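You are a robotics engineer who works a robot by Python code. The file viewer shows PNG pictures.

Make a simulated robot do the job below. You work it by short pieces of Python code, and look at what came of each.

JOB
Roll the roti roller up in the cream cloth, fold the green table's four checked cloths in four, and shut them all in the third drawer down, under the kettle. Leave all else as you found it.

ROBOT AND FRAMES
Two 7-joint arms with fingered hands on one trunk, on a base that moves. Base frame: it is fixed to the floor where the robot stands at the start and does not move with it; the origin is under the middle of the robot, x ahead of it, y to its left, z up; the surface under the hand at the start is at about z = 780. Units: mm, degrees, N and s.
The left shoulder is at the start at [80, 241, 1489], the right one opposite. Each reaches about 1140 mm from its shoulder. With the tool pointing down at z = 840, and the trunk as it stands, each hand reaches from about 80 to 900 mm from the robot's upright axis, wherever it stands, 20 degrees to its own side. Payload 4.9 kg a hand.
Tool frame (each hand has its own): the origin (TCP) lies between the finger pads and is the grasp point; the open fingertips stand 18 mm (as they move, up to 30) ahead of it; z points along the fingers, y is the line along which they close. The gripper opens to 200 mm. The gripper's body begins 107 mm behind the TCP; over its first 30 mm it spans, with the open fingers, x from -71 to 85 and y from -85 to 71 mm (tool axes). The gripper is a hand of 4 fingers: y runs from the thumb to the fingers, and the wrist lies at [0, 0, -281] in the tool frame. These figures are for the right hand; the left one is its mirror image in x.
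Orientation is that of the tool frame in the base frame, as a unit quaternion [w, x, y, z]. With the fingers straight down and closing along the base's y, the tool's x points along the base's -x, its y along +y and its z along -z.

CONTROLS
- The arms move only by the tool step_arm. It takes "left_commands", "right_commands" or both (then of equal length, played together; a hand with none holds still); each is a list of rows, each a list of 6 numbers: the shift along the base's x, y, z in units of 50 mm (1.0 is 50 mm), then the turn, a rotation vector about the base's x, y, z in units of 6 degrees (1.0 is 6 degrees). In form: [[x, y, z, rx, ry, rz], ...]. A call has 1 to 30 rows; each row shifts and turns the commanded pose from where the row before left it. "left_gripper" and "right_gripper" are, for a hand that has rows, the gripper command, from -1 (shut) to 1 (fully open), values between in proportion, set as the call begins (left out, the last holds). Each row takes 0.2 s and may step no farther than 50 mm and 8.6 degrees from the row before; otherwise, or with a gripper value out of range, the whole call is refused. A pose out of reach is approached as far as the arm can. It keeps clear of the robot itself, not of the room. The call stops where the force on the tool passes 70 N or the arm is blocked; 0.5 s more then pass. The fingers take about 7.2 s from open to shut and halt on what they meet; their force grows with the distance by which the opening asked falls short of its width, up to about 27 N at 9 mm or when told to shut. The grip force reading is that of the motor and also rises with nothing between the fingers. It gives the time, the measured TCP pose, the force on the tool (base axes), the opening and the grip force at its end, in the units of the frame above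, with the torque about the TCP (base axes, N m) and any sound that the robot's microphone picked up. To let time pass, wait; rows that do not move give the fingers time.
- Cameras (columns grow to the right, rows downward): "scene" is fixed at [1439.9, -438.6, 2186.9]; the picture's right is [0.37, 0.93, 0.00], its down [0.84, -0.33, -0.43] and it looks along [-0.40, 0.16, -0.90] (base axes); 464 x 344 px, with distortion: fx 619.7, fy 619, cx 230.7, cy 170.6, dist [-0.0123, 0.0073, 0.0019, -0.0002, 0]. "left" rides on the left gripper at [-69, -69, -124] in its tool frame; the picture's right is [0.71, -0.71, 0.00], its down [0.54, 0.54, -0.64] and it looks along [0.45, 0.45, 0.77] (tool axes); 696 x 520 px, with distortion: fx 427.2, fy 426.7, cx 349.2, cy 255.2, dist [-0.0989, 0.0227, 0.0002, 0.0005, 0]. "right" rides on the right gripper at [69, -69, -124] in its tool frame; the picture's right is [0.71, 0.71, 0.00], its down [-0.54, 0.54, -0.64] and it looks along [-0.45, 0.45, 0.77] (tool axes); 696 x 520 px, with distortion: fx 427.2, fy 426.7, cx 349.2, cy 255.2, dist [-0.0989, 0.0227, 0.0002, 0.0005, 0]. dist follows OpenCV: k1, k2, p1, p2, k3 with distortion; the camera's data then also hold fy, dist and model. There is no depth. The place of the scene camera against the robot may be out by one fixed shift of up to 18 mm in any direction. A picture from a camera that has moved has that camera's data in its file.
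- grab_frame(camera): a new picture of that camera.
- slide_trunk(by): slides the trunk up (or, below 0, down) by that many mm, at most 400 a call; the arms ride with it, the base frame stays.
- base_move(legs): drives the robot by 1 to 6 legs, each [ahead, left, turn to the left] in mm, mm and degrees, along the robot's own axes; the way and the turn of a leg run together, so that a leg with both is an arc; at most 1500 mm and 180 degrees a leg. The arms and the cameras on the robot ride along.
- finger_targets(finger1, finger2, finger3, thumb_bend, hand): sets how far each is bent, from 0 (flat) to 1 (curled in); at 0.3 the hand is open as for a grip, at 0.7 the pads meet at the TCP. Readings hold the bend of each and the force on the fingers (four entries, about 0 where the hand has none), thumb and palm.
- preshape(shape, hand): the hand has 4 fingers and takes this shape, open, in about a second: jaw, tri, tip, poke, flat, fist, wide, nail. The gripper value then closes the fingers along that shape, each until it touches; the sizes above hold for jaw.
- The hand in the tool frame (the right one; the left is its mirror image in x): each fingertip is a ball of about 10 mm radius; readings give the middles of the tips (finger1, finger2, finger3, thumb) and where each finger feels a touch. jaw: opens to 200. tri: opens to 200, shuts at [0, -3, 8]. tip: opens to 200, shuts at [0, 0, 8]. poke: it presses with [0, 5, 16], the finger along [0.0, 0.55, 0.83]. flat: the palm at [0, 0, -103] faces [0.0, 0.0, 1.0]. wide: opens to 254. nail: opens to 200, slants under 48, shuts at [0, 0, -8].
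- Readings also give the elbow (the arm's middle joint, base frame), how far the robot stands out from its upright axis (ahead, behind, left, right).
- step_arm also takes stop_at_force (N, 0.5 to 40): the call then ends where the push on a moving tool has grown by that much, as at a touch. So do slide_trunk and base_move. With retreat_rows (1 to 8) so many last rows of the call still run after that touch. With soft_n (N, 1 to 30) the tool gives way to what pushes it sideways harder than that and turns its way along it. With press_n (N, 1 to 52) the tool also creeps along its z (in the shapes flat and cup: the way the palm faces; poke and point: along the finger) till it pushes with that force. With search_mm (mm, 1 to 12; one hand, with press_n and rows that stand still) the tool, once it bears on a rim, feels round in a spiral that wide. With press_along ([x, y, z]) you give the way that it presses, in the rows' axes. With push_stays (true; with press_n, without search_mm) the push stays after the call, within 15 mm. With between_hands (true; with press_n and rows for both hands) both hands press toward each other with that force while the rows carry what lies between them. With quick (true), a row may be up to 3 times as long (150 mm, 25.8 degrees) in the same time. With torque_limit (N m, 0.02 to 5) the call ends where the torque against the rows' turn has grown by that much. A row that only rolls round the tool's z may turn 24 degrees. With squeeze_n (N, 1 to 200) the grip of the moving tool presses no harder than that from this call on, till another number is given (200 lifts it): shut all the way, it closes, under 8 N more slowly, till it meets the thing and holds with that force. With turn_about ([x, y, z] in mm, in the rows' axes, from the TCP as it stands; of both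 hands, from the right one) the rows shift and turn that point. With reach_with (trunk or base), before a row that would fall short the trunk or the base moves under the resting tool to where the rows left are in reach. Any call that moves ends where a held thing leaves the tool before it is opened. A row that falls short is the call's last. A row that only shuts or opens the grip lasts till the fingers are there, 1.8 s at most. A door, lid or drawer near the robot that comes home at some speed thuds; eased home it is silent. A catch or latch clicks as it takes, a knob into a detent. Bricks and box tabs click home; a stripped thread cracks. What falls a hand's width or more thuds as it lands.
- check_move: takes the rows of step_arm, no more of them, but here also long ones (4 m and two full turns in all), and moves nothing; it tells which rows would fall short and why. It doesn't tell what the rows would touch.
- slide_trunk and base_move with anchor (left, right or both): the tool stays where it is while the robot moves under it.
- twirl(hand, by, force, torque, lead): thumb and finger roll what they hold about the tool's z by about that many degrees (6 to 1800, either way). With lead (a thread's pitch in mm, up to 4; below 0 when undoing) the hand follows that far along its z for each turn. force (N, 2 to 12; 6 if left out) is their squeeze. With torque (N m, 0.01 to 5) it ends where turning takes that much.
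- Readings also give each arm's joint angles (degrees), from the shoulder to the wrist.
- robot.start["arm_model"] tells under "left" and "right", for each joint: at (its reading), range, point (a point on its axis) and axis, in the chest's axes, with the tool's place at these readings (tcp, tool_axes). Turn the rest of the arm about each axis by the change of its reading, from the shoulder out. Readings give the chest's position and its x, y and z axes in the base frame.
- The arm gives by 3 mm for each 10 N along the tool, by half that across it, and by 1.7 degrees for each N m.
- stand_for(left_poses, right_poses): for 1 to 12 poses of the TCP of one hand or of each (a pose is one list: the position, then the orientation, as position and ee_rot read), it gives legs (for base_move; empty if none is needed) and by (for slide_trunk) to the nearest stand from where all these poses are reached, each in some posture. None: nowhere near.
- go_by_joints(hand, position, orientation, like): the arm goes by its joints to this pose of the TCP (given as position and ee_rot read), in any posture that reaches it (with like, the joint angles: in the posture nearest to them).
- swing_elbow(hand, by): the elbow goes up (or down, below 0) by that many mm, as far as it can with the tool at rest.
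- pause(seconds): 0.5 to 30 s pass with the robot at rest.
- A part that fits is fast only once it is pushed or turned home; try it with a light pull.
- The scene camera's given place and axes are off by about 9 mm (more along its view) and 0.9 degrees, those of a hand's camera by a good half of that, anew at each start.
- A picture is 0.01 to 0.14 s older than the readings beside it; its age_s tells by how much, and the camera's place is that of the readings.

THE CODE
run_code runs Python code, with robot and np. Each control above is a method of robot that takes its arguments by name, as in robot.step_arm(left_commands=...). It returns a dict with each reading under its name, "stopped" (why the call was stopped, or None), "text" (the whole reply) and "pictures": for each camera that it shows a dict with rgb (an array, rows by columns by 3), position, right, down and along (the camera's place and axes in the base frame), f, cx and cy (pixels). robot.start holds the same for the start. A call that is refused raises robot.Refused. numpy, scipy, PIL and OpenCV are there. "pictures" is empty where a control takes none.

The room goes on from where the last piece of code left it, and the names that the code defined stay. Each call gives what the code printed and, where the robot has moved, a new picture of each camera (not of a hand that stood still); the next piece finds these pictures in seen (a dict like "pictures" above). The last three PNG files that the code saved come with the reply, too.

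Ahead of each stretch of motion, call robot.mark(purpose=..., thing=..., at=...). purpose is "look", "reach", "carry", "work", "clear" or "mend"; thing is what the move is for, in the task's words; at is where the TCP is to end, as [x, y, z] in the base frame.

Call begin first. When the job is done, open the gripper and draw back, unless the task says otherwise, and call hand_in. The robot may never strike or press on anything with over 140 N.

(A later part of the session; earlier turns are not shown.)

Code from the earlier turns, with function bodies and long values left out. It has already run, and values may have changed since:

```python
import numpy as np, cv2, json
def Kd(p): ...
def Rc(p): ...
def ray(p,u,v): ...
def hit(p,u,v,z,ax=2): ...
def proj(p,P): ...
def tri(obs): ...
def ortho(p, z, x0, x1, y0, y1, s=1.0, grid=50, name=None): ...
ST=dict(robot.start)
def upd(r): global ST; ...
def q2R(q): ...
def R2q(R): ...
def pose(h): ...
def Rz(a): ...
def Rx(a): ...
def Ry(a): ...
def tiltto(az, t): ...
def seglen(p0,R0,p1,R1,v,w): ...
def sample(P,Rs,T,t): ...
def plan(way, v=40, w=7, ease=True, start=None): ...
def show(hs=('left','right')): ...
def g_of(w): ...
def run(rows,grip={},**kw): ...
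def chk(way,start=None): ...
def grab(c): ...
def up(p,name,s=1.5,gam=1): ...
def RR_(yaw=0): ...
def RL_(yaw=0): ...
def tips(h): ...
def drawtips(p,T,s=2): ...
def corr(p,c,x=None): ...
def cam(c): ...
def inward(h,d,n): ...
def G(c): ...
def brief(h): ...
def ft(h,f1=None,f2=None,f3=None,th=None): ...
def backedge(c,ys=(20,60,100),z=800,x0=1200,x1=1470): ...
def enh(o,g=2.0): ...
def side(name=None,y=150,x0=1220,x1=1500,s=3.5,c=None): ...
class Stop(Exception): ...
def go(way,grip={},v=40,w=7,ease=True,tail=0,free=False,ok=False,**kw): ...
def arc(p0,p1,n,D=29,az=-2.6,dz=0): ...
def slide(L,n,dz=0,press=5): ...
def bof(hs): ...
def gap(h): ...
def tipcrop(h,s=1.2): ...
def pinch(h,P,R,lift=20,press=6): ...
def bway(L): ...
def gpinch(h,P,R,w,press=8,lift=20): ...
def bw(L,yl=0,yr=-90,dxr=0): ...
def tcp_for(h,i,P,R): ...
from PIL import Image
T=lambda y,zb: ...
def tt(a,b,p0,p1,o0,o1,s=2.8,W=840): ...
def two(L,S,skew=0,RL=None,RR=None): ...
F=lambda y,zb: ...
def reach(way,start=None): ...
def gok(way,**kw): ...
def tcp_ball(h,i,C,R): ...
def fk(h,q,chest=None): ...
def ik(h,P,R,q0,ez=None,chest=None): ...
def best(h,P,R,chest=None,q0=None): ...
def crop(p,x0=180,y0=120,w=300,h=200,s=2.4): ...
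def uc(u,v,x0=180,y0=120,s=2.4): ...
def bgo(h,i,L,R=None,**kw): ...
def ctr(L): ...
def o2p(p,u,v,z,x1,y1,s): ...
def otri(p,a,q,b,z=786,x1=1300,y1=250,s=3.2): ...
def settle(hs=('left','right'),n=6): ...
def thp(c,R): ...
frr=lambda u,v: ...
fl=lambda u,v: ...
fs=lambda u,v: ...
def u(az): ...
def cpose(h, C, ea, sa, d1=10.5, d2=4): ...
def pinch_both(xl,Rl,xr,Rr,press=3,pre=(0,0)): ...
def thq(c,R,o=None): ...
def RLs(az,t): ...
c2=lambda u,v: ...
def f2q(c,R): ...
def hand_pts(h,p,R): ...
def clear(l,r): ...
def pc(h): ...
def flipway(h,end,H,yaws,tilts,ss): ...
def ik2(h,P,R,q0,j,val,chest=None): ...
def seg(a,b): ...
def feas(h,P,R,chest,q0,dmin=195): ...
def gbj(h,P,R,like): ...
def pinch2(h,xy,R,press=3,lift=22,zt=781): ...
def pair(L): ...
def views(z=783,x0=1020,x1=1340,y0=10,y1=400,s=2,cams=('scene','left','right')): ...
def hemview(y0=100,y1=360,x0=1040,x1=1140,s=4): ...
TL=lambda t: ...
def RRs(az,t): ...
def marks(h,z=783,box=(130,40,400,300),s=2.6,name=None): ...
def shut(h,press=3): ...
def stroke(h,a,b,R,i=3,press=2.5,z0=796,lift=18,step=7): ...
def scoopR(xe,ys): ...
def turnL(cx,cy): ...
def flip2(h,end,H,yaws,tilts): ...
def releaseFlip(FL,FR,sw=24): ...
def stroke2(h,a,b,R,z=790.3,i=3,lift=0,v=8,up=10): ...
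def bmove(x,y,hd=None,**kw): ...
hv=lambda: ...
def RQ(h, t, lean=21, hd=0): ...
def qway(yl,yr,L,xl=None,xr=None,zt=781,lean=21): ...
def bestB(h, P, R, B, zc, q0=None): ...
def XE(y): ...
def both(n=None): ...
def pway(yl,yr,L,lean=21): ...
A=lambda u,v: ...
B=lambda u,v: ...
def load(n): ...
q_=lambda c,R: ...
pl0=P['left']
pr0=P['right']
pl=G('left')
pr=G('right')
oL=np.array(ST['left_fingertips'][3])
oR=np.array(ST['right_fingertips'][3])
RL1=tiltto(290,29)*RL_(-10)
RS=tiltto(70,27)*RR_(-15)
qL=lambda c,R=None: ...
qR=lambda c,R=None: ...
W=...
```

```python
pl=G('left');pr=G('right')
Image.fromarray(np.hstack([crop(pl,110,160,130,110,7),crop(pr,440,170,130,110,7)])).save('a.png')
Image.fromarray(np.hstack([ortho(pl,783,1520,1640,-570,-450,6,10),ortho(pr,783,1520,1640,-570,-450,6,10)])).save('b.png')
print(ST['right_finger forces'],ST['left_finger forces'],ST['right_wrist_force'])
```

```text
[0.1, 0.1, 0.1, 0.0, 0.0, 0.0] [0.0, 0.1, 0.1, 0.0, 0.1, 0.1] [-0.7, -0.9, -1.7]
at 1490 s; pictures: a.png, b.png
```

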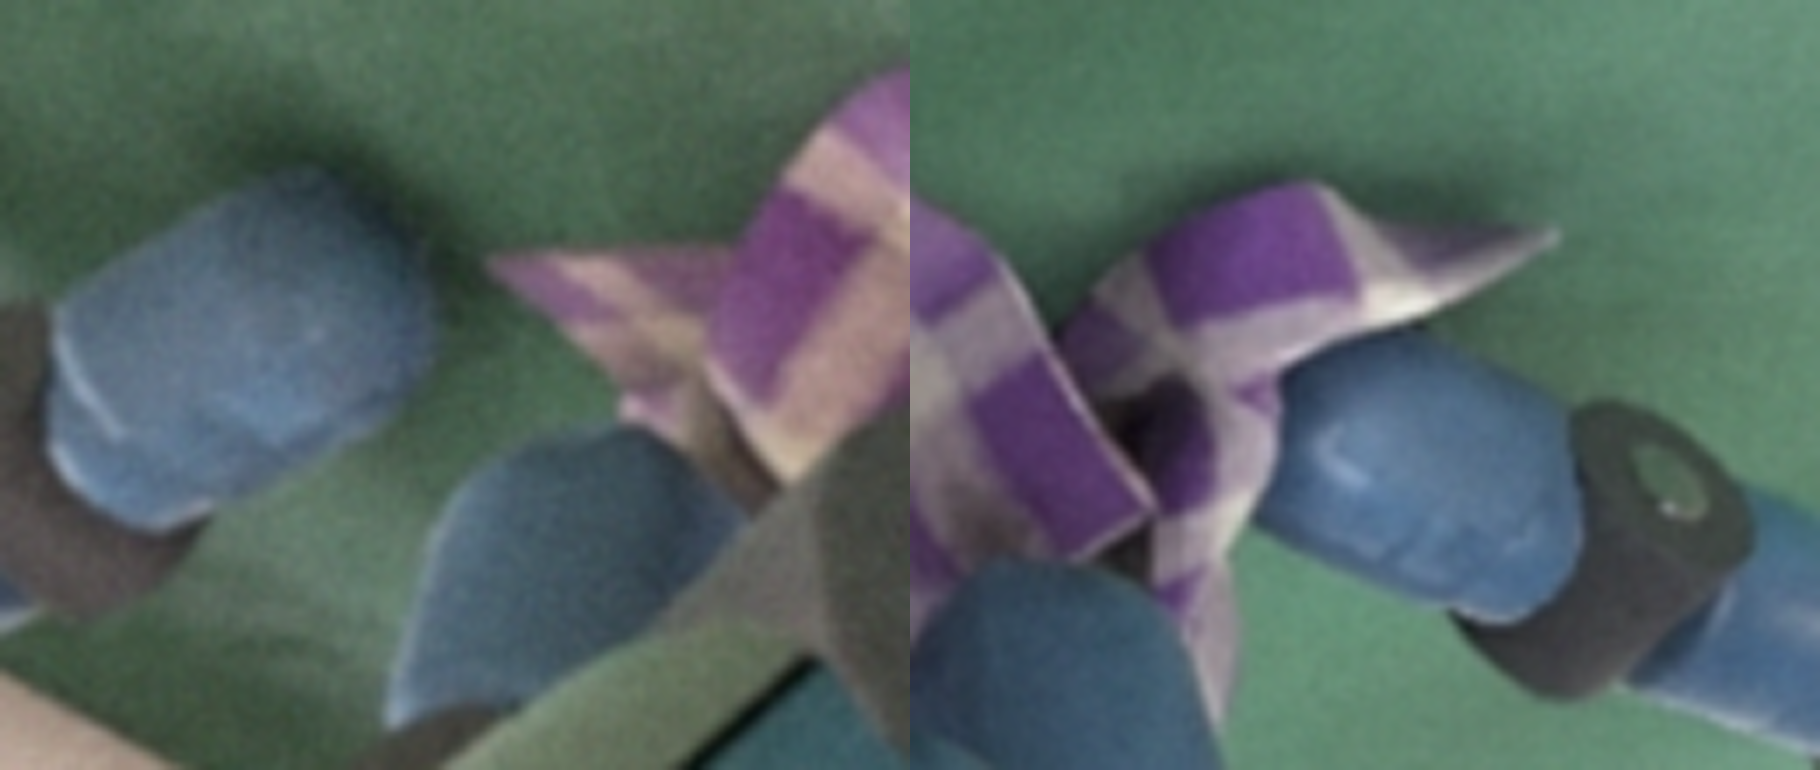

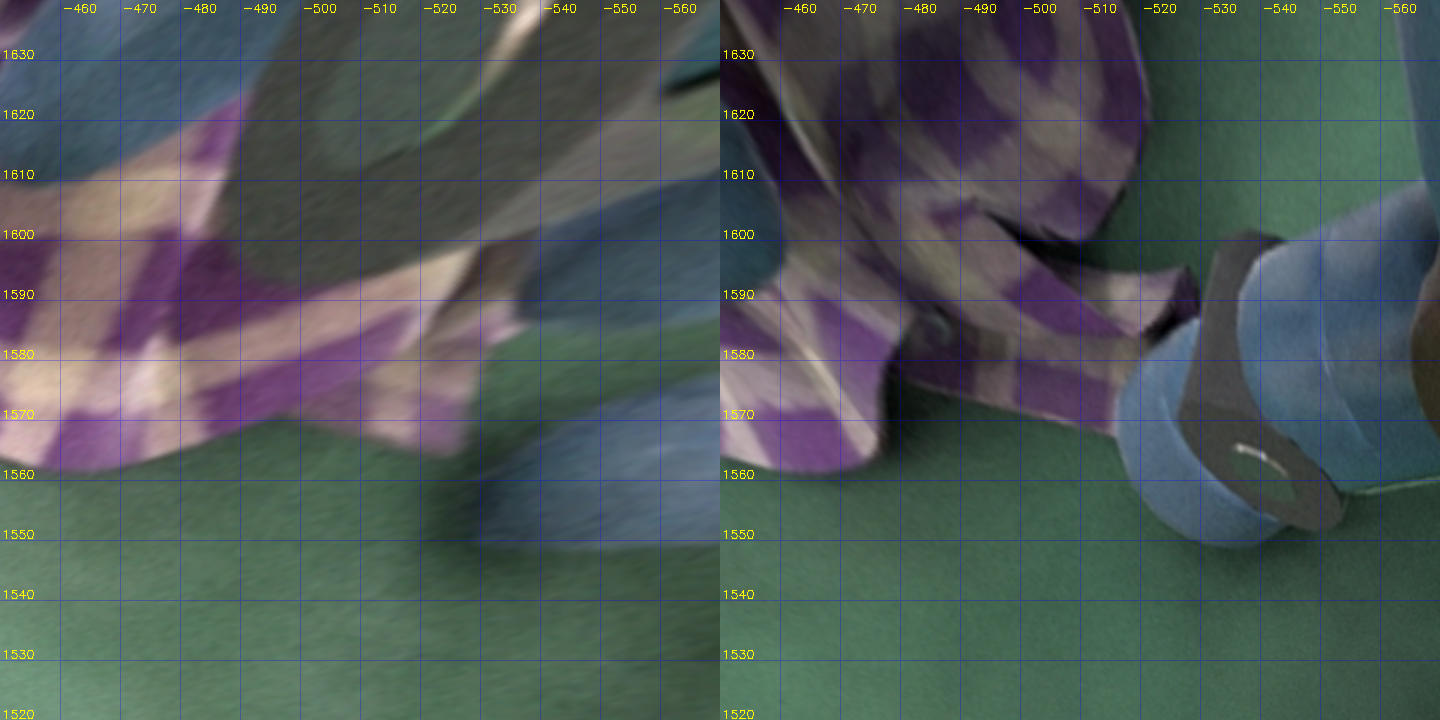

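```python
oR=np.array([.7,-38.9,7.8]);oL=np.array([0,-38.6,7.2])
gok({'right':[qR((1562,-530,800)),qR((1573,-517,801)),qR((1573.5,-516,789.6))]},v=10);brief('right');print(tips('right')[3])
W={'left':[qL((1570,-355,790))],'right':[qR((1560,-527,789.6))]}
gok(W,v=7);brief('left');brief('right');print(tips('left')[3],tips('right')[3])
Image.fromarray(np.hstack([crop(G('left'),260,60,250,240,3.6),crop(G('right'),190,60,250,240,3.6)])).save('a.png')
```

```text
right 1491.4 [1583.2, -487.2, 815.3] F [-2.8, -0.5, 3.5] w 130.7 g 0.2 b [0.03, 0.68, 1.0, 0.58] tips [[140.5, -10.1], [15.3, 8.7], [25.5, -56.4], [-37.4, 7.3]] 
[1576.5 -516.5  791.9]
left 1492.8 [1573.7, -384.9, 814.7] F [0.9, -2.3, 1.2] w 62.6 g 0.1 b [1.0, 0.68, 0.0, 0.59] tips [[25.9, -57.2], [15.4, 8.6], [139.1, -10.5], [-35.6, 7.0]] 
right 1492.8 [1566.4, -495.0, 813.9] F [0.9, 1.0, 2.5] w 130.3 g 0.1 b [0.03, 0.68, 1.0, 0.58] tips [[140.5, -10.1], [15.3, 8.7], [25.5, -56.4], [-35.8, 7.2]] 
[1569.8 -357.2  791.5] [1560.1 -523.1  791.4]
at 1493 s; pictures: scene, right, left, a.png
```

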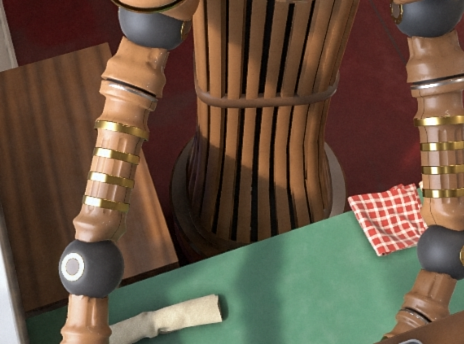

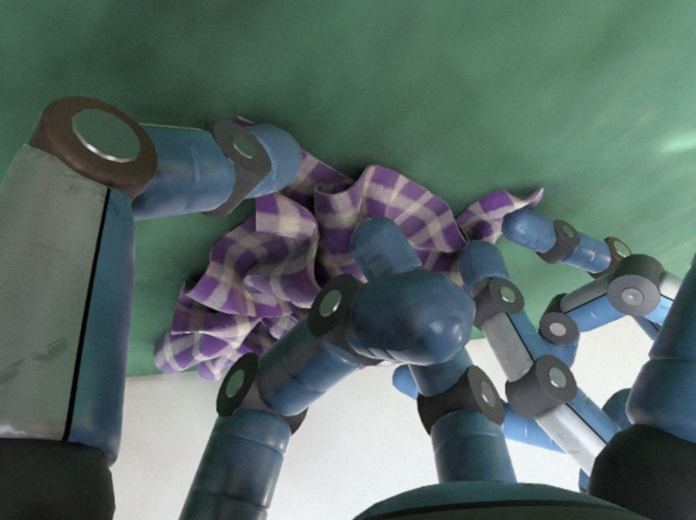

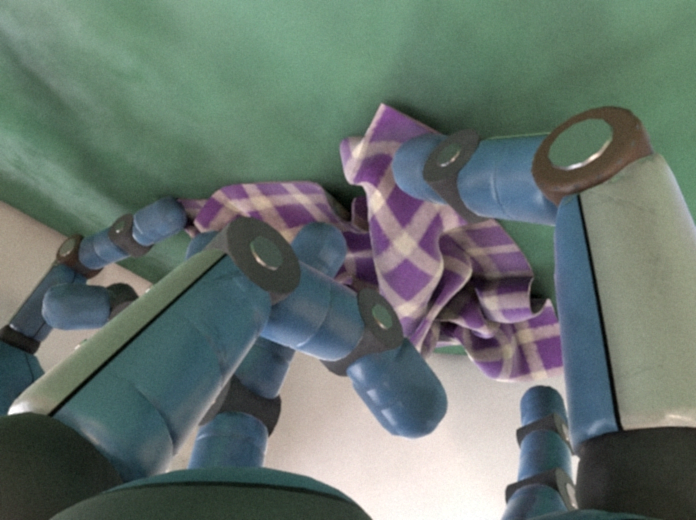

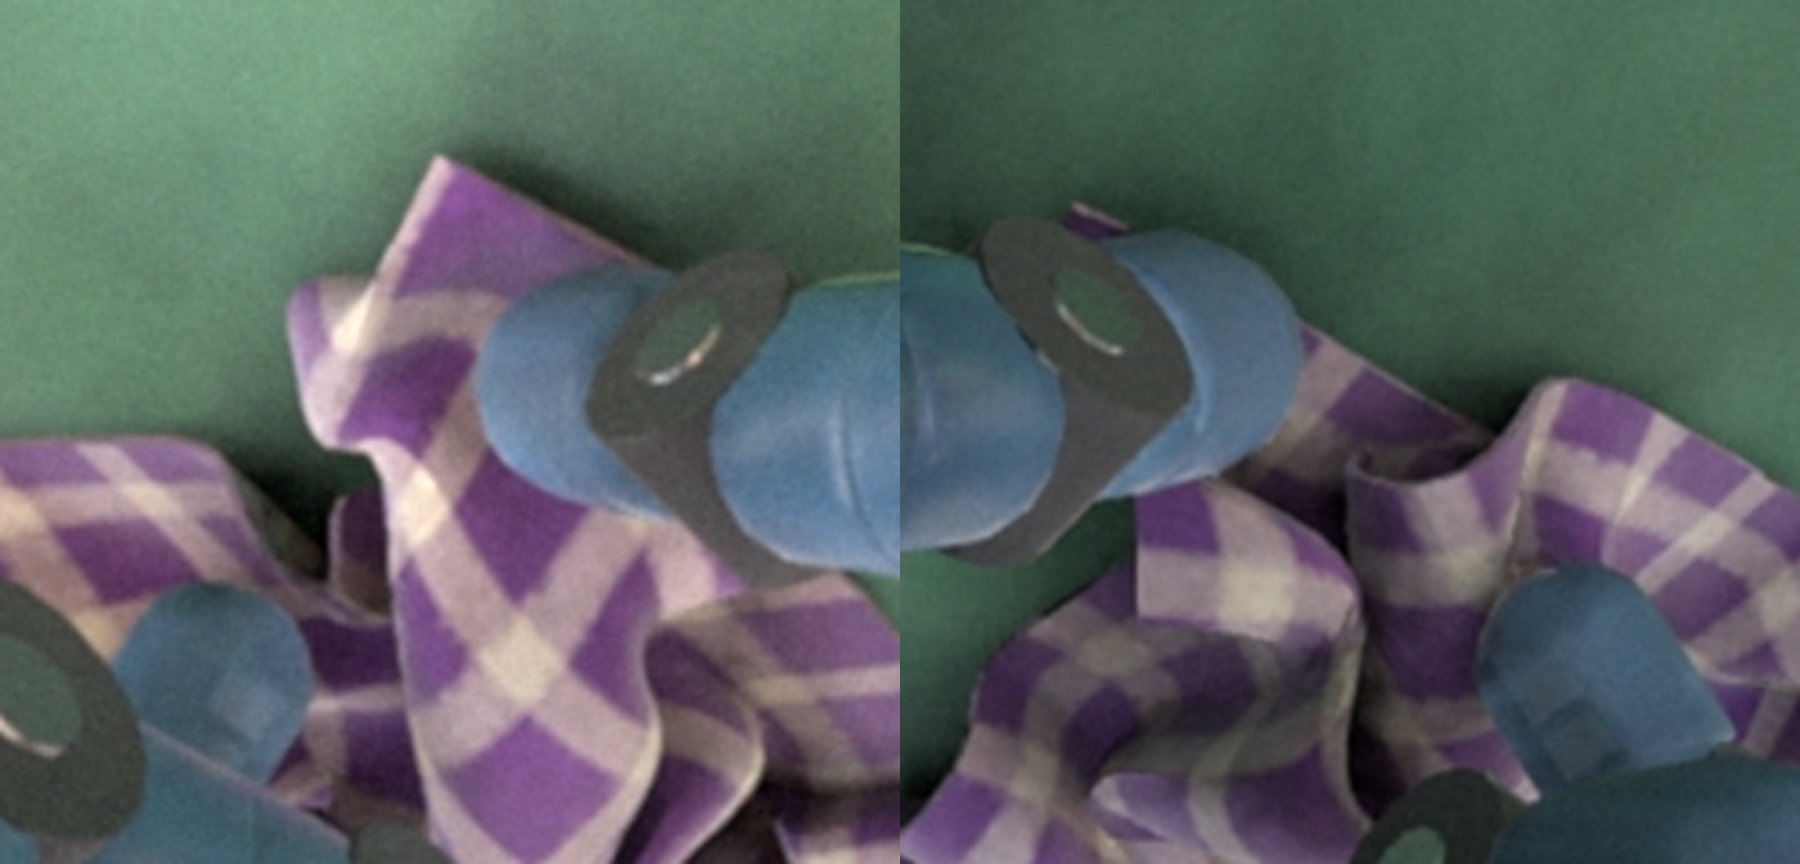

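```python
W={'left':[qL((1535,-305,789.8)),qL((1500,-288,789.8)),qL((1455,-280,789.8))],'right':[qR((1525,-543,789.5)),qR((1492,-548,789.5)),qR((1447,-548,789.5))]}
gok(W,v=10);brief('left');brief('right');print(tips('left')[3],tips('right')[3])
P=views(z=783,x0=1400,x1=1640,y0=-590,y1=-240,s=3,cams=('left','right'))
```

```text
left 1498.6 [1460.0, -309.7, 815.1] F [1.3, -1.1, 1.4] w 63.4 g 0.1 b [1.0, 0.68, 0.0, 0.58] tips [[25.9, -57.2], [15.4, 8.6], [139.1, -10.5], [-35.6, 7.0]] 
right 1498.6 [1455.2, -517.9, 814.7] F [3.1, 0.2, 1.2] w 130.7 g 0.0 b [0.03, 0.68, 1.0, 0.58] tips [[140.5, -10.1], [15.3, 8.7], [25.5, -56.4], [-36.9, 6.5]] 
[1456.4 -282.   792. ] [1448.3 -547.2  792.4]
at 1499 s; pictures: scene, right, left, l.png, r.png
```

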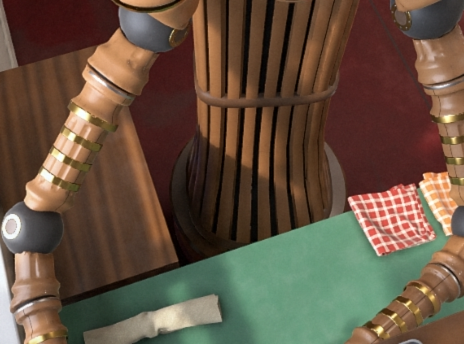

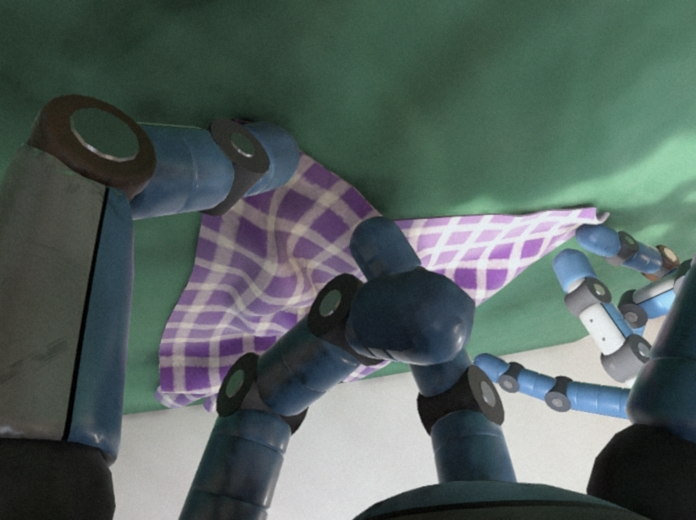

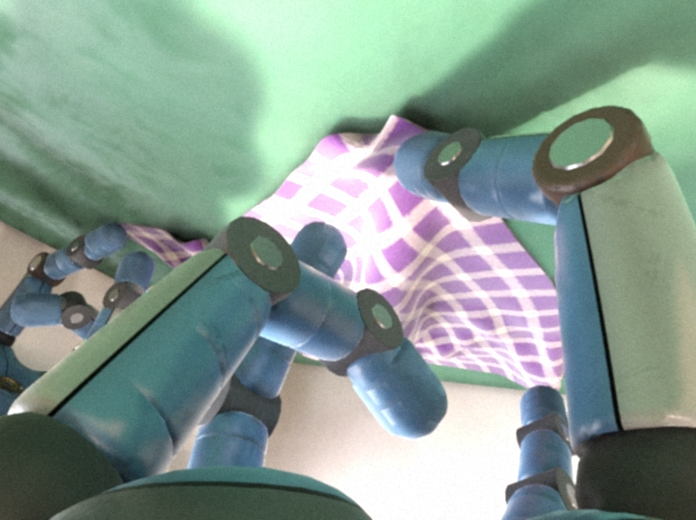

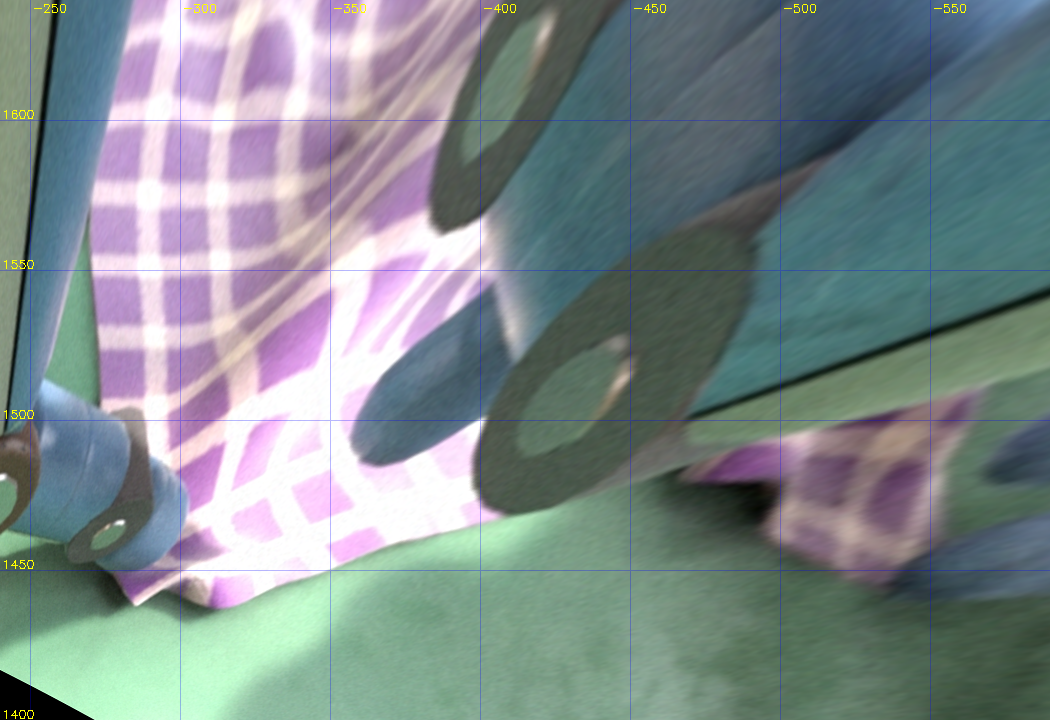

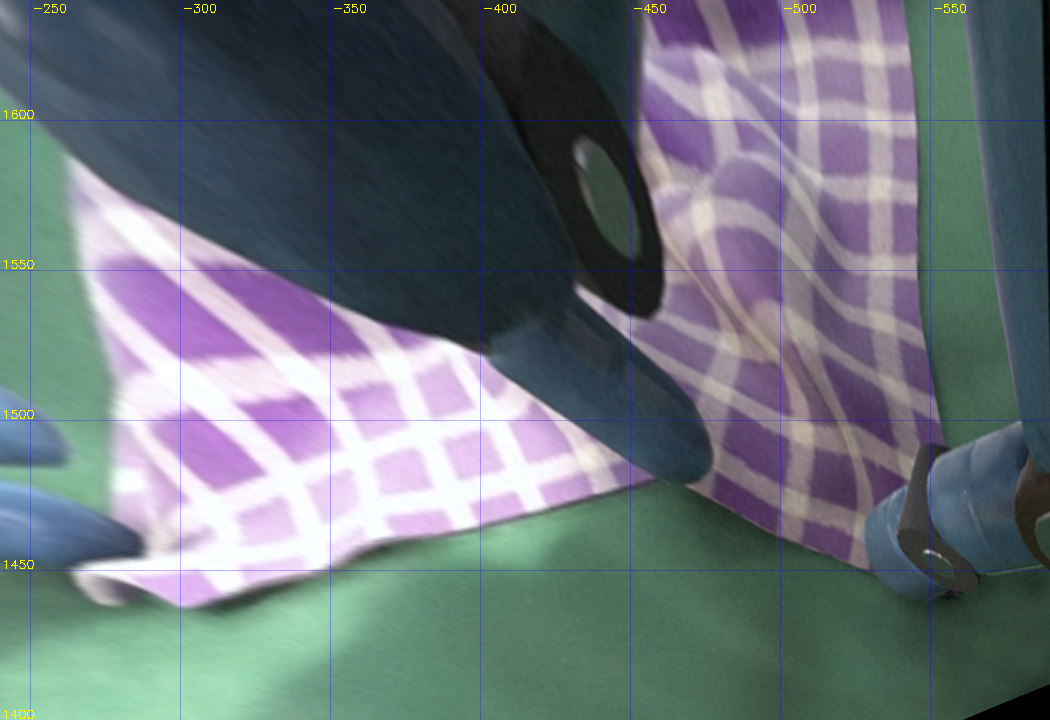

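```python
xy,R=cpose('left',(1436,-278),280,4,d1=12);print(xy)
robot.mark(purpose='reach',thing='purple checked cloth',at=[float(xy[0]),float(xy[1]),801])
gok({'left':[(pose('left')[0]+[0,0,10],None),((*xy,822),R)]},v=14,w=8)
pl=marks('left');Image.fromarray(ortho(pl,783,1400,1540,-390,-240,5,10)).save('o.png');brief('left');brief('right')
```

```text
[1455.7 -320.5]
left 1500.3 [1454.9, -320.6, 821.1] F [0.1, -0.8, 0.2] w 65.9 g 0.0 b [1.0, 0.68, 0.0, 0.58] tips [[25.9, -57.2], [15.4, 8.6], [139.1, -10.5], [-37.9, 8.6]] 
right 1500.3 [1455.0, -517.8, 814.6] F [1.7, -0.5, 1.1] w 130.7 g 0.0 b [0.03, 0.68, 1.0, 0.58] tips [[140.5, -10.1], [15.3, 8.7], [25.5, -56.4], [-36.9, 6.5]]
at 1500 s; pictures: scene, left, l.png, o.png
```

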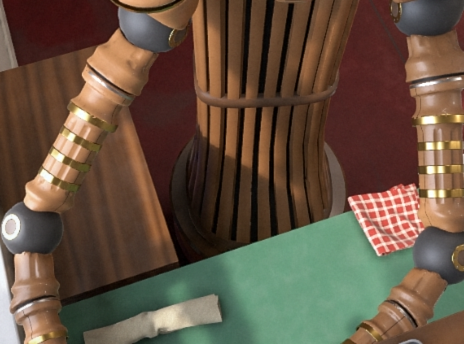

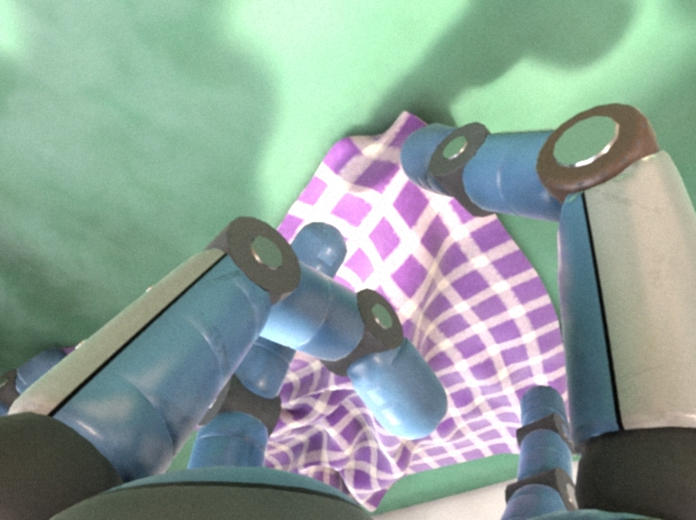

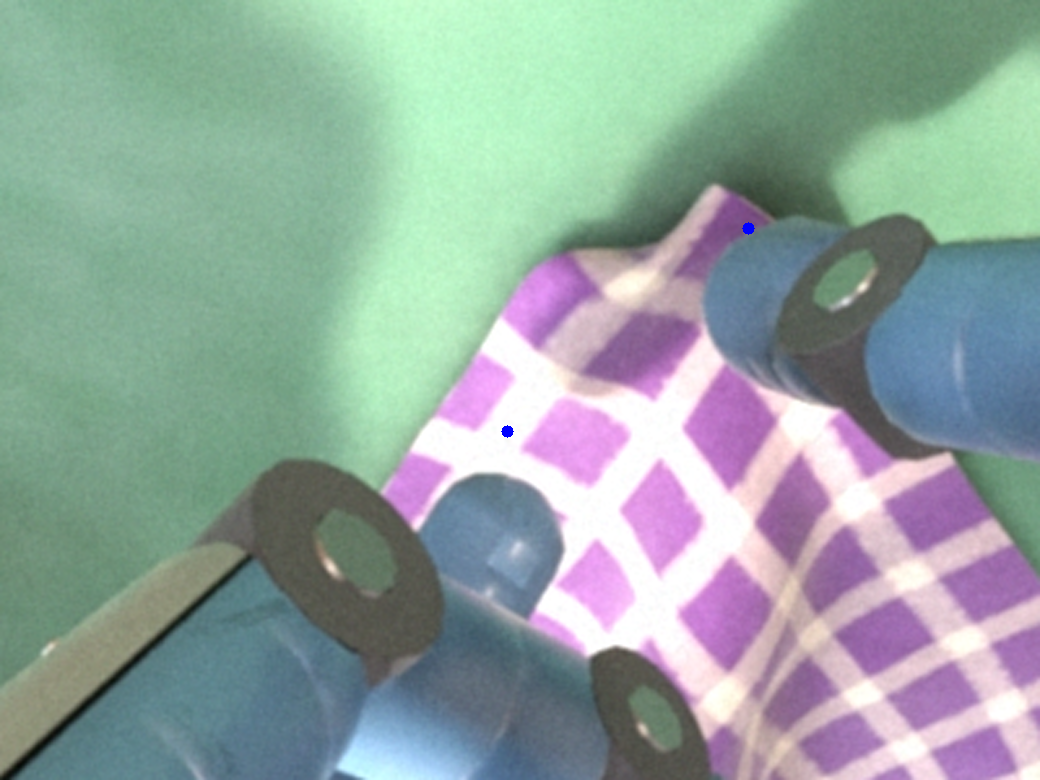

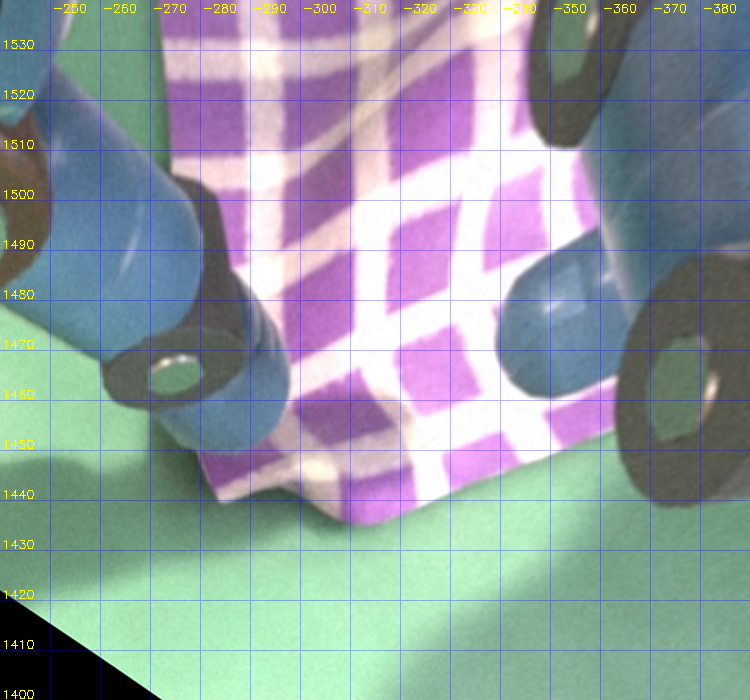

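```python
xy,R=cpose('left',(1433,-282),284,8,d1=14,d2=4);print(xy)
robot.mark(purpose='work',thing='purple checked cloth',at=[float(xy[0]),float(xy[1]),801])
Image.fromarray(pinch2('left',xy,R,lift=16)).save('l.png');brief('right')
```

```text
[1457.6 -322.8]
left 1502.2 [1457.4, -323.5, 800.4] F [-1.4, -0.2, 6.5] w 65.9 g 0.0 b [1.0, 0.68, 0.0, 0.58] tips [[25.9, -57.2], [15.4, 8.6], [139.1, -10.5], [-39.6, 7.9]] 
left 1503.5 [1457.2, -322.2, 801.0] F [-1.5, 2.5, 5.5] w 58.3 g 0.0 b [1.0, 0.68, 0.0, 0.7] tips [[25.9, -57.2], [15.4, 8.6], [139.1, -10.5], [-18.4, 9.1]] 
left 1505.0 [1457.1, -322.4, 799.0] F [-0.8, 1.4, 2.3] w 52.9 g 0.0 b [1.0, 0.69, 0.0, 0.7] tips [[25.9, -57.2], [13.2, 6.5], [139.1, -10.5], [-6.0, 4.3]] 
gap 19.32666551684485
right 1505.9 [1454.8, -517.8, 814.6] F [-0.3, -1.2, 1.0] w 130.7 g 0.0 b [0.03, 0.68, 1.0, 0.58] tips [[140.5, -10.1], [15.3, 8.7], [25.5, -56.4], [-36.9, 6.5]]
at 1506 s; pictures: scene, left, l.png
```

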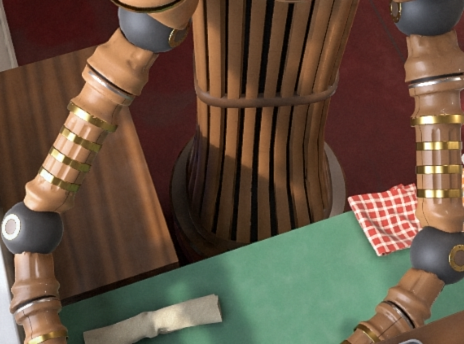

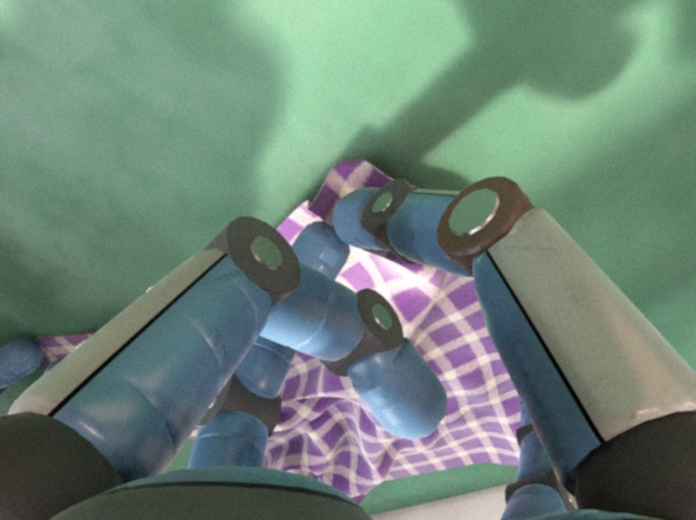

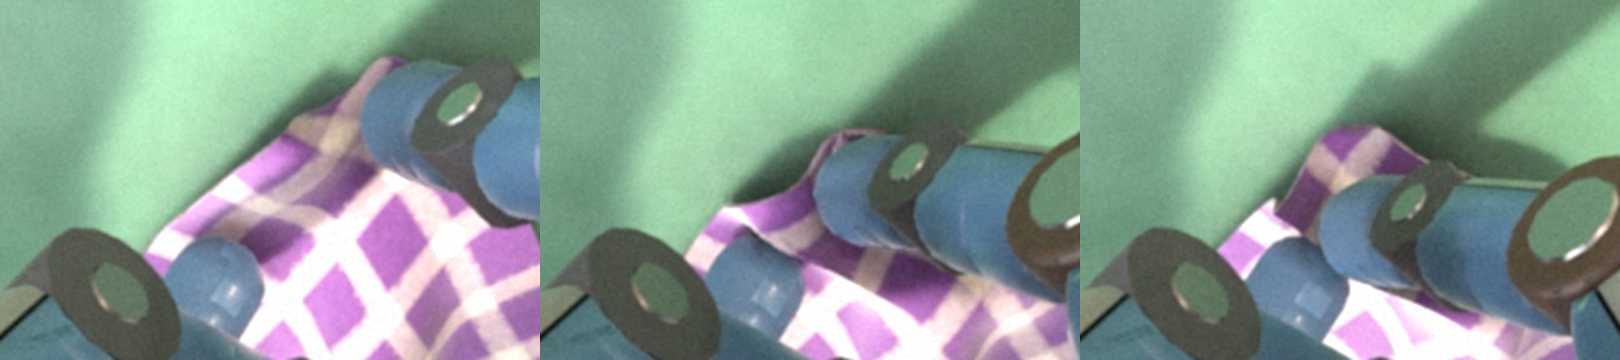

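```python
gok({'left':[((1452,-298,808),RL_(-4))]},v=8);print(gap('left'))
xy,R=cpose('right',(1438,-555),78,2,d1=12);print(xy)
robot.mark(purpose='reach',thing='purple checked cloth',at=[float(xy[0]),float(xy[1]),801])
gok({'right':[(pose('right')[0]+[0,0,10],None),((*xy,822),R)]},v=14,w=8)
pr=marks('right');Image.fromarray(ortho(pr,783,1400,1540,-590,-440,5,10)).save('o.png');brief('left');brief('right');print(ST['right_elbow'])
```

```text
19.32666551684485
[1459.5 -511.4]
left 1509.7 [1452.4, -297.9, 808.5] F [-0.4, -0.6, -1.1] w 52.9 g 0.1 b [1.0, 0.69, 0.0, 0.71] tips [[25.9, -57.2], [13.2, 6.5], [139.1, -10.5], [-6.0, 4.3]] 
right 1509.7 [1461.1, -511.6, 820.3] F [-0.1, -0.3, 0.5] w 131.4 g 0.0 b [0.03, 0.68, 1.0, 0.58] tips [[140.5, -10.1], [15.3, 8.7], [25.5, -56.4], [-38.4, 7.7]] 
[1051.0, -607.0, 1142.0]
at 1510 s; pictures: scene, right, left, r.png, o.png
```

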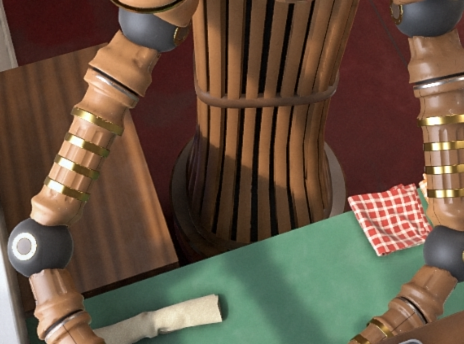

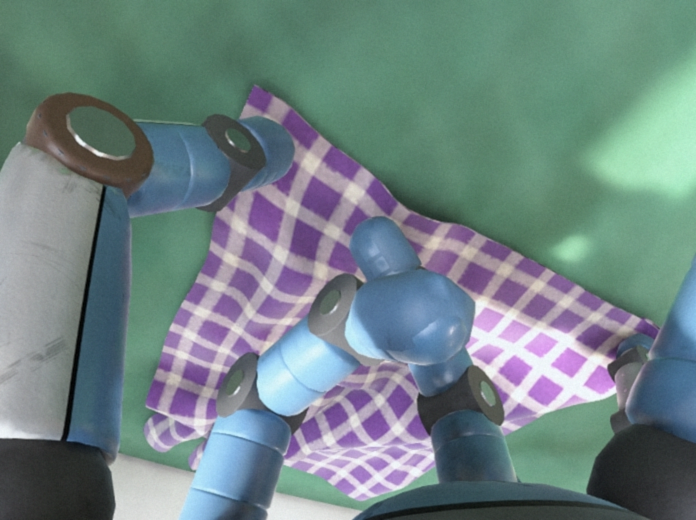

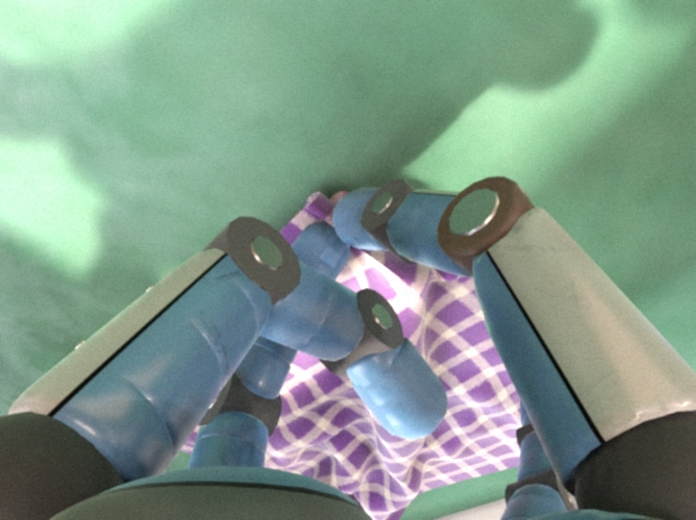

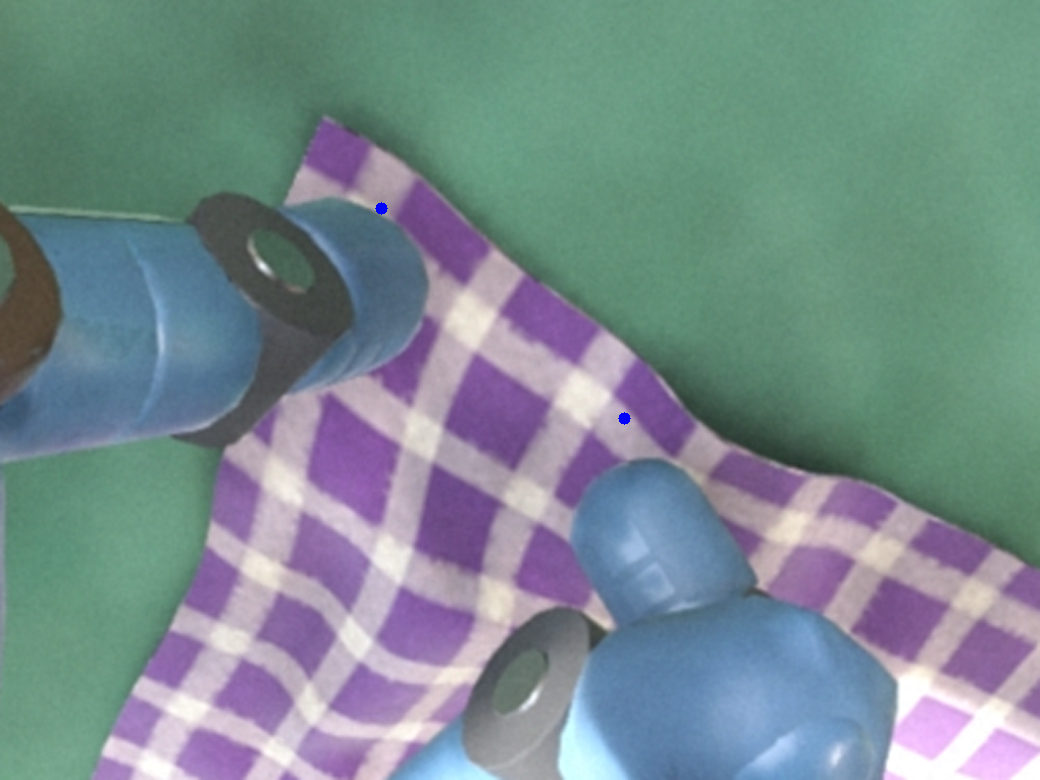

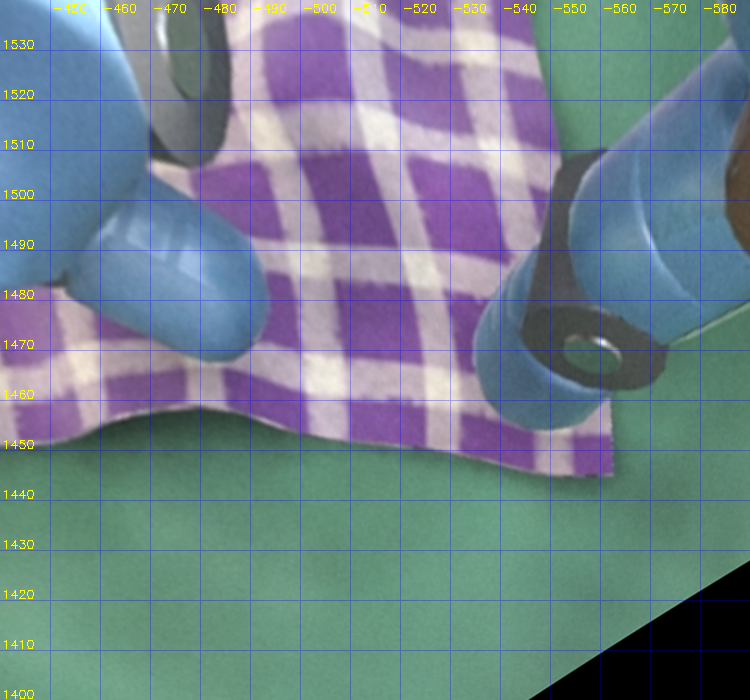

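```python
xy,R=cpose('right',(1444,-562),83,8,d1=12,d2=5);print(xy)
robot.mark(purpose='work',thing='purple checked cloth',at=[float(xy[0]),float(xy[1]),801])
Image.fromarray(pinch2('right',xy,R,lift=18)).save('r.png');print(gap('left'))
```

```text
[1461.8 -515.4]
right 1511.7 [1461.7, -515.4, 800.5] F [-1.9, 0.7, 1.8] w 131.4 g 0.0 b [0.03, 0.68, 1.0, 0.58] tips [[140.5, -10.1], [15.3, 8.1], [25.5, -56.4], [-38.4, 7.7]] 
right 1513.0 [1461.8, -516.3, 800.5] F [-0.3, -2.2, 3.8] w 127.1 g 0.0 b [0.03, 0.68, 1.0, 0.7] tips [[140.5, -10.1], [14.4, 7.3], [25.5, -56.4], [-15.9, 9.3]] 
right 1513.9 [1461.6, -515.6, 799.5] F [-0.2, -0.2, 0.7] w 125.6 g 0.1 b [0.03, 0.69, 1.0, 0.7] tips [[140.5, -10.1], [13.3, 6.8], [25.5, -56.4], [-6.8, 5.1]] 
gap 20.173993159511085
19.32666551684485
at 1515 s; pictures: scene, right, r.png
```

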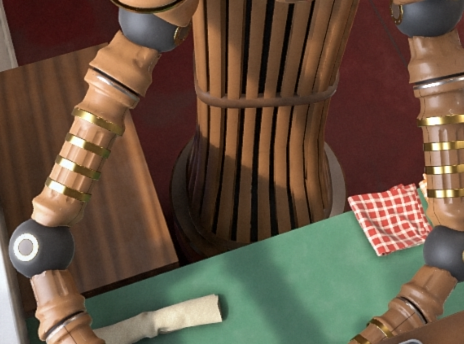

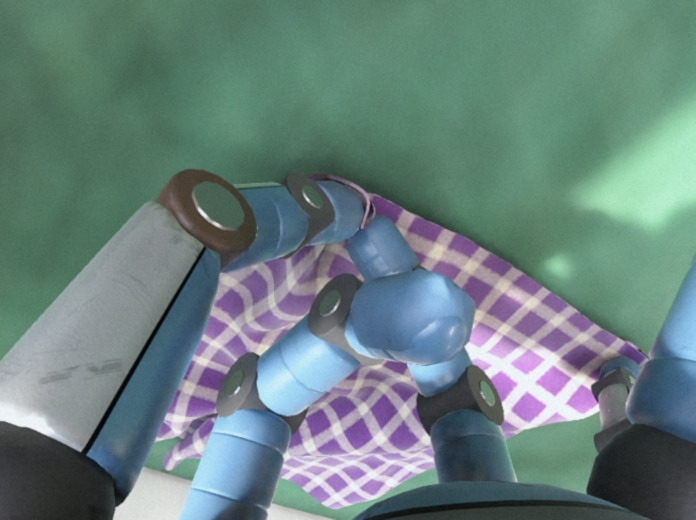

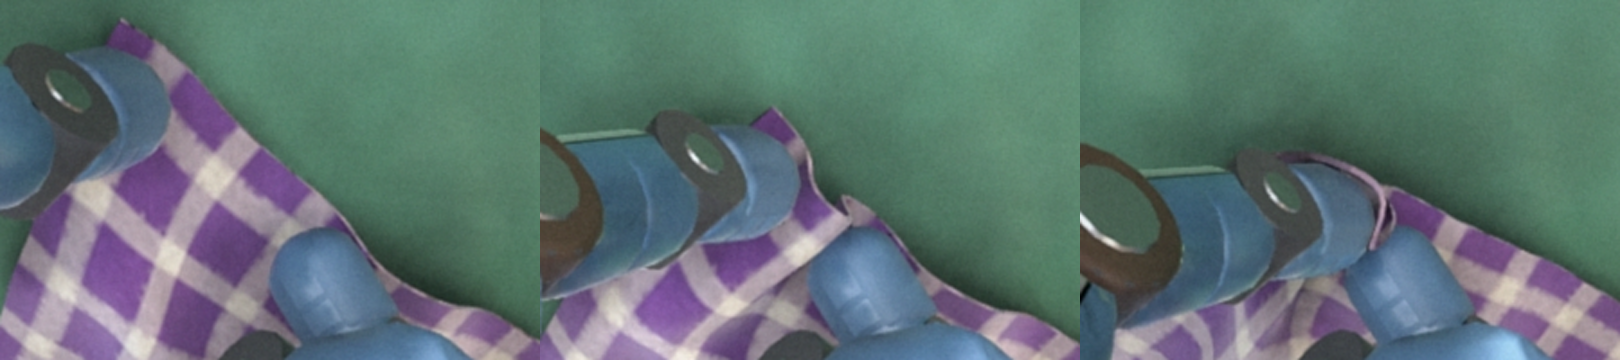

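```python
yc=-140
robot.mark(purpose='carry',thing='purple checked cloth',at=[1010,yc+115,1045])
W=pair([(1458,-385,870,90,218,0,-4),(1440,-290,970,90,222,0,0),(1405,-185,1060,90,224,2,-2)])
gok(W,v=25);print(gap('left'),gap('right'),ST['right_elbow'])
bmove(556,-48,-12)
r=upd(robot.slide_trunk(by=135));print(r['stopped'],ST['chest position']);brief('left');brief('right')
P={c:G(c) for c in ('scene','left','right')}
Image.fromarray(P['scene']['rgb']).resize((1392,1032)).save('s.png');print(gap('left'),gap('right'))
```

```text
19.32666551684485 20.173993159511085 [1108.0, -587.0, 1281.0]
None [557.1, -46.0, -11.5]
None [563.8, -50.0, 1435.9]
left 1524.6 [1211.1, -30.8, 1193.6] F [0.5, -1.8, -0.6] w 52.9 g 0.1 b [1.0, 0.69, 0.0, 0.71] tips [[25.9, -57.2], [13.2, 6.5], [139.1, -10.5], [-6.0, 4.3]] 
right 1524.6 [1226.4, -254.5, 1193.9] F [-0.5, 0.6, -0.3] w 125.6 g 0.1 b [0.03, 0.69, 1.0, 0.7] tips [[140.5, -10.1], [13.3, 6.8], [25.5, -56.4], [-6.8, 5.1]] 
19.32666551684485 20.173993159511085
at 1526 s; pictures: scene, right, left, s.png
```

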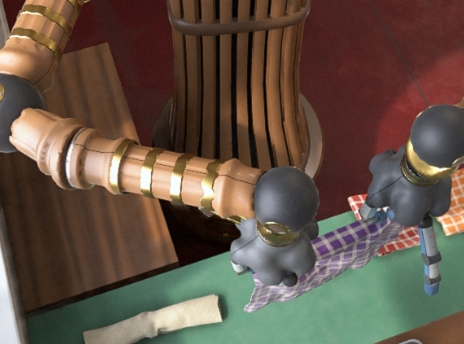

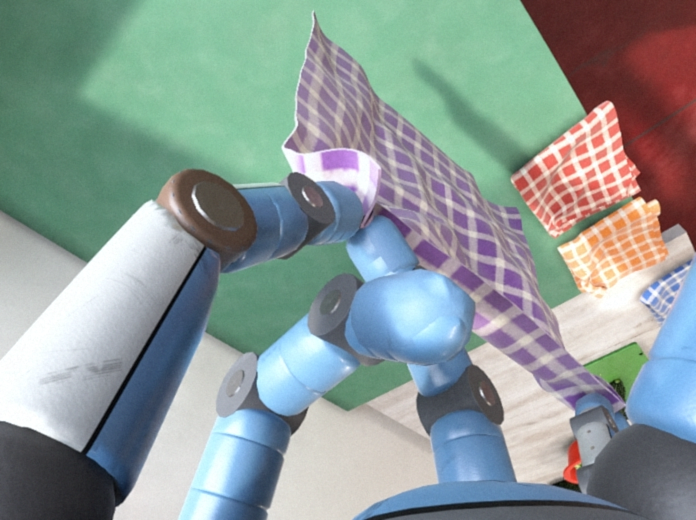

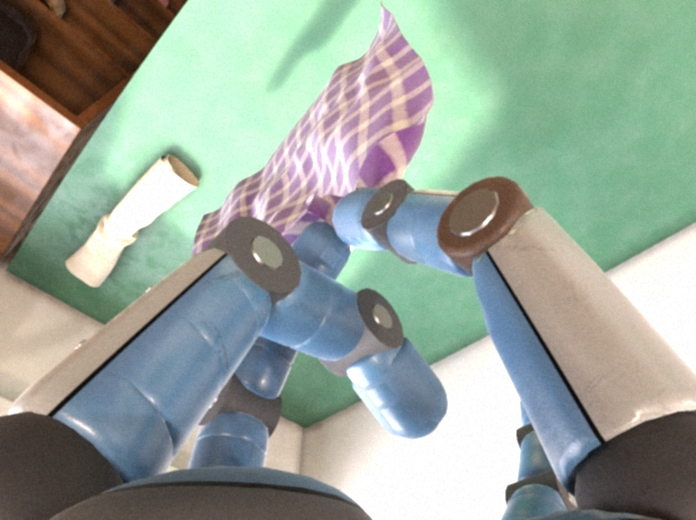

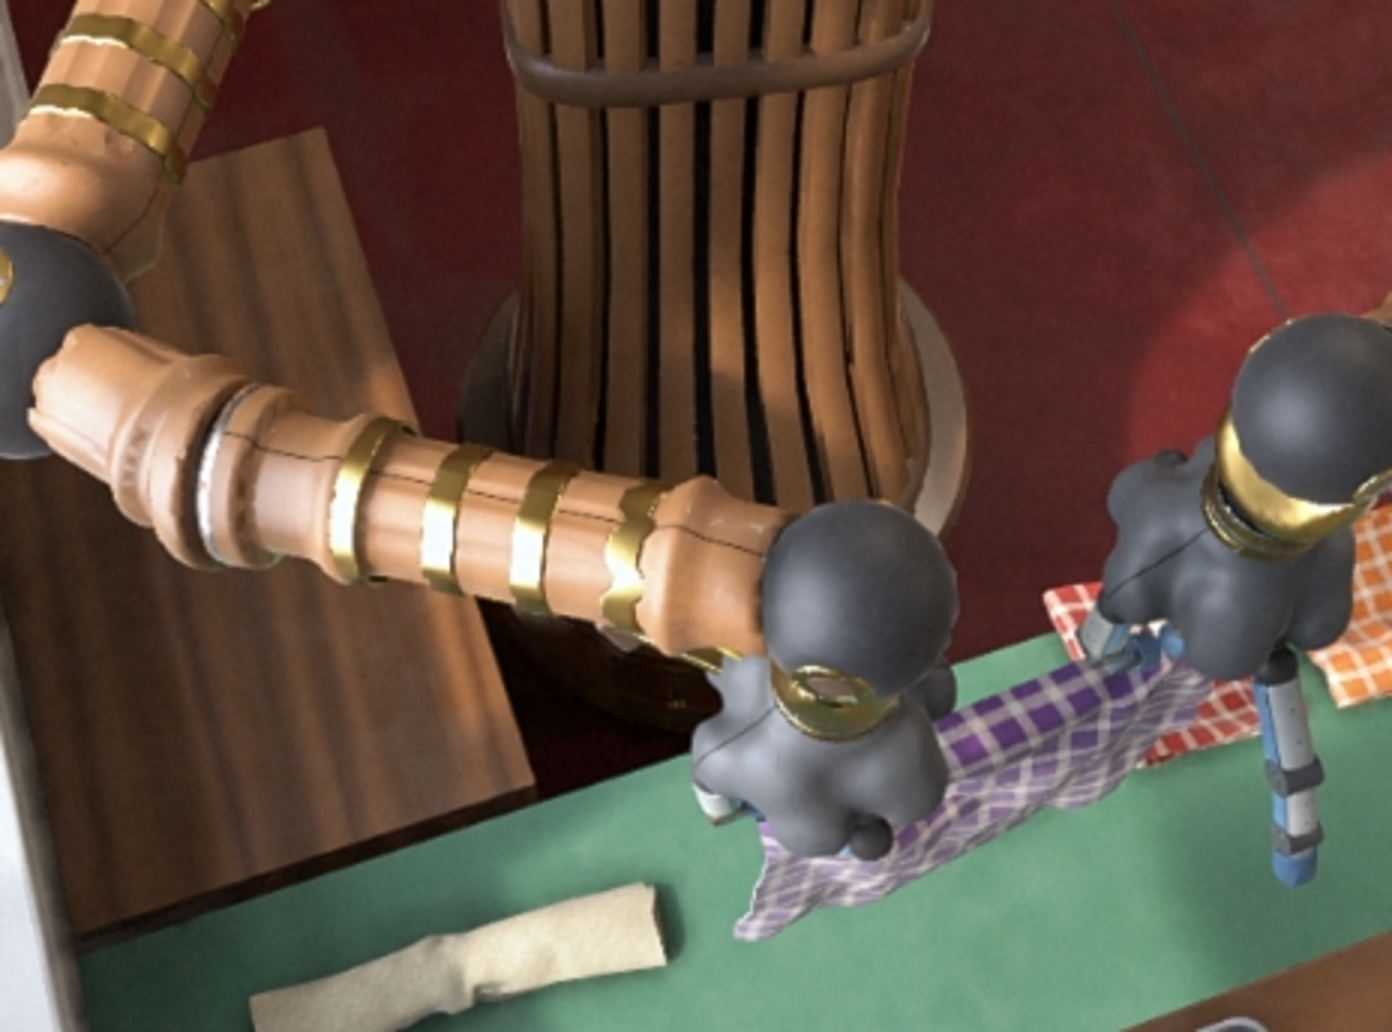

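```python
print(tri([(P['right'],313,11),(P['scene'],245.3,312)]),tri([(P['right'],519,208),(P['left'],381,4)]),pc('left'),pc('right'))
Image.fromarray(np.hstack([ortho(P['right'],781,1000,1300,-200,250,2,50),ortho(P['left'],781,1000,1300,-450,0,2,50)])).save('o.png')
```

```text
(array([1231.4, -298.5,  892.8]), array([7.3, 7.3])) (array([1203. ,   13.2,  910.1]), array([1.7, 1.7])) [1211.1  -34.4 1188.2] [1226.  -251.3 1188. ]
at 1526 s; pictures: o.png
```

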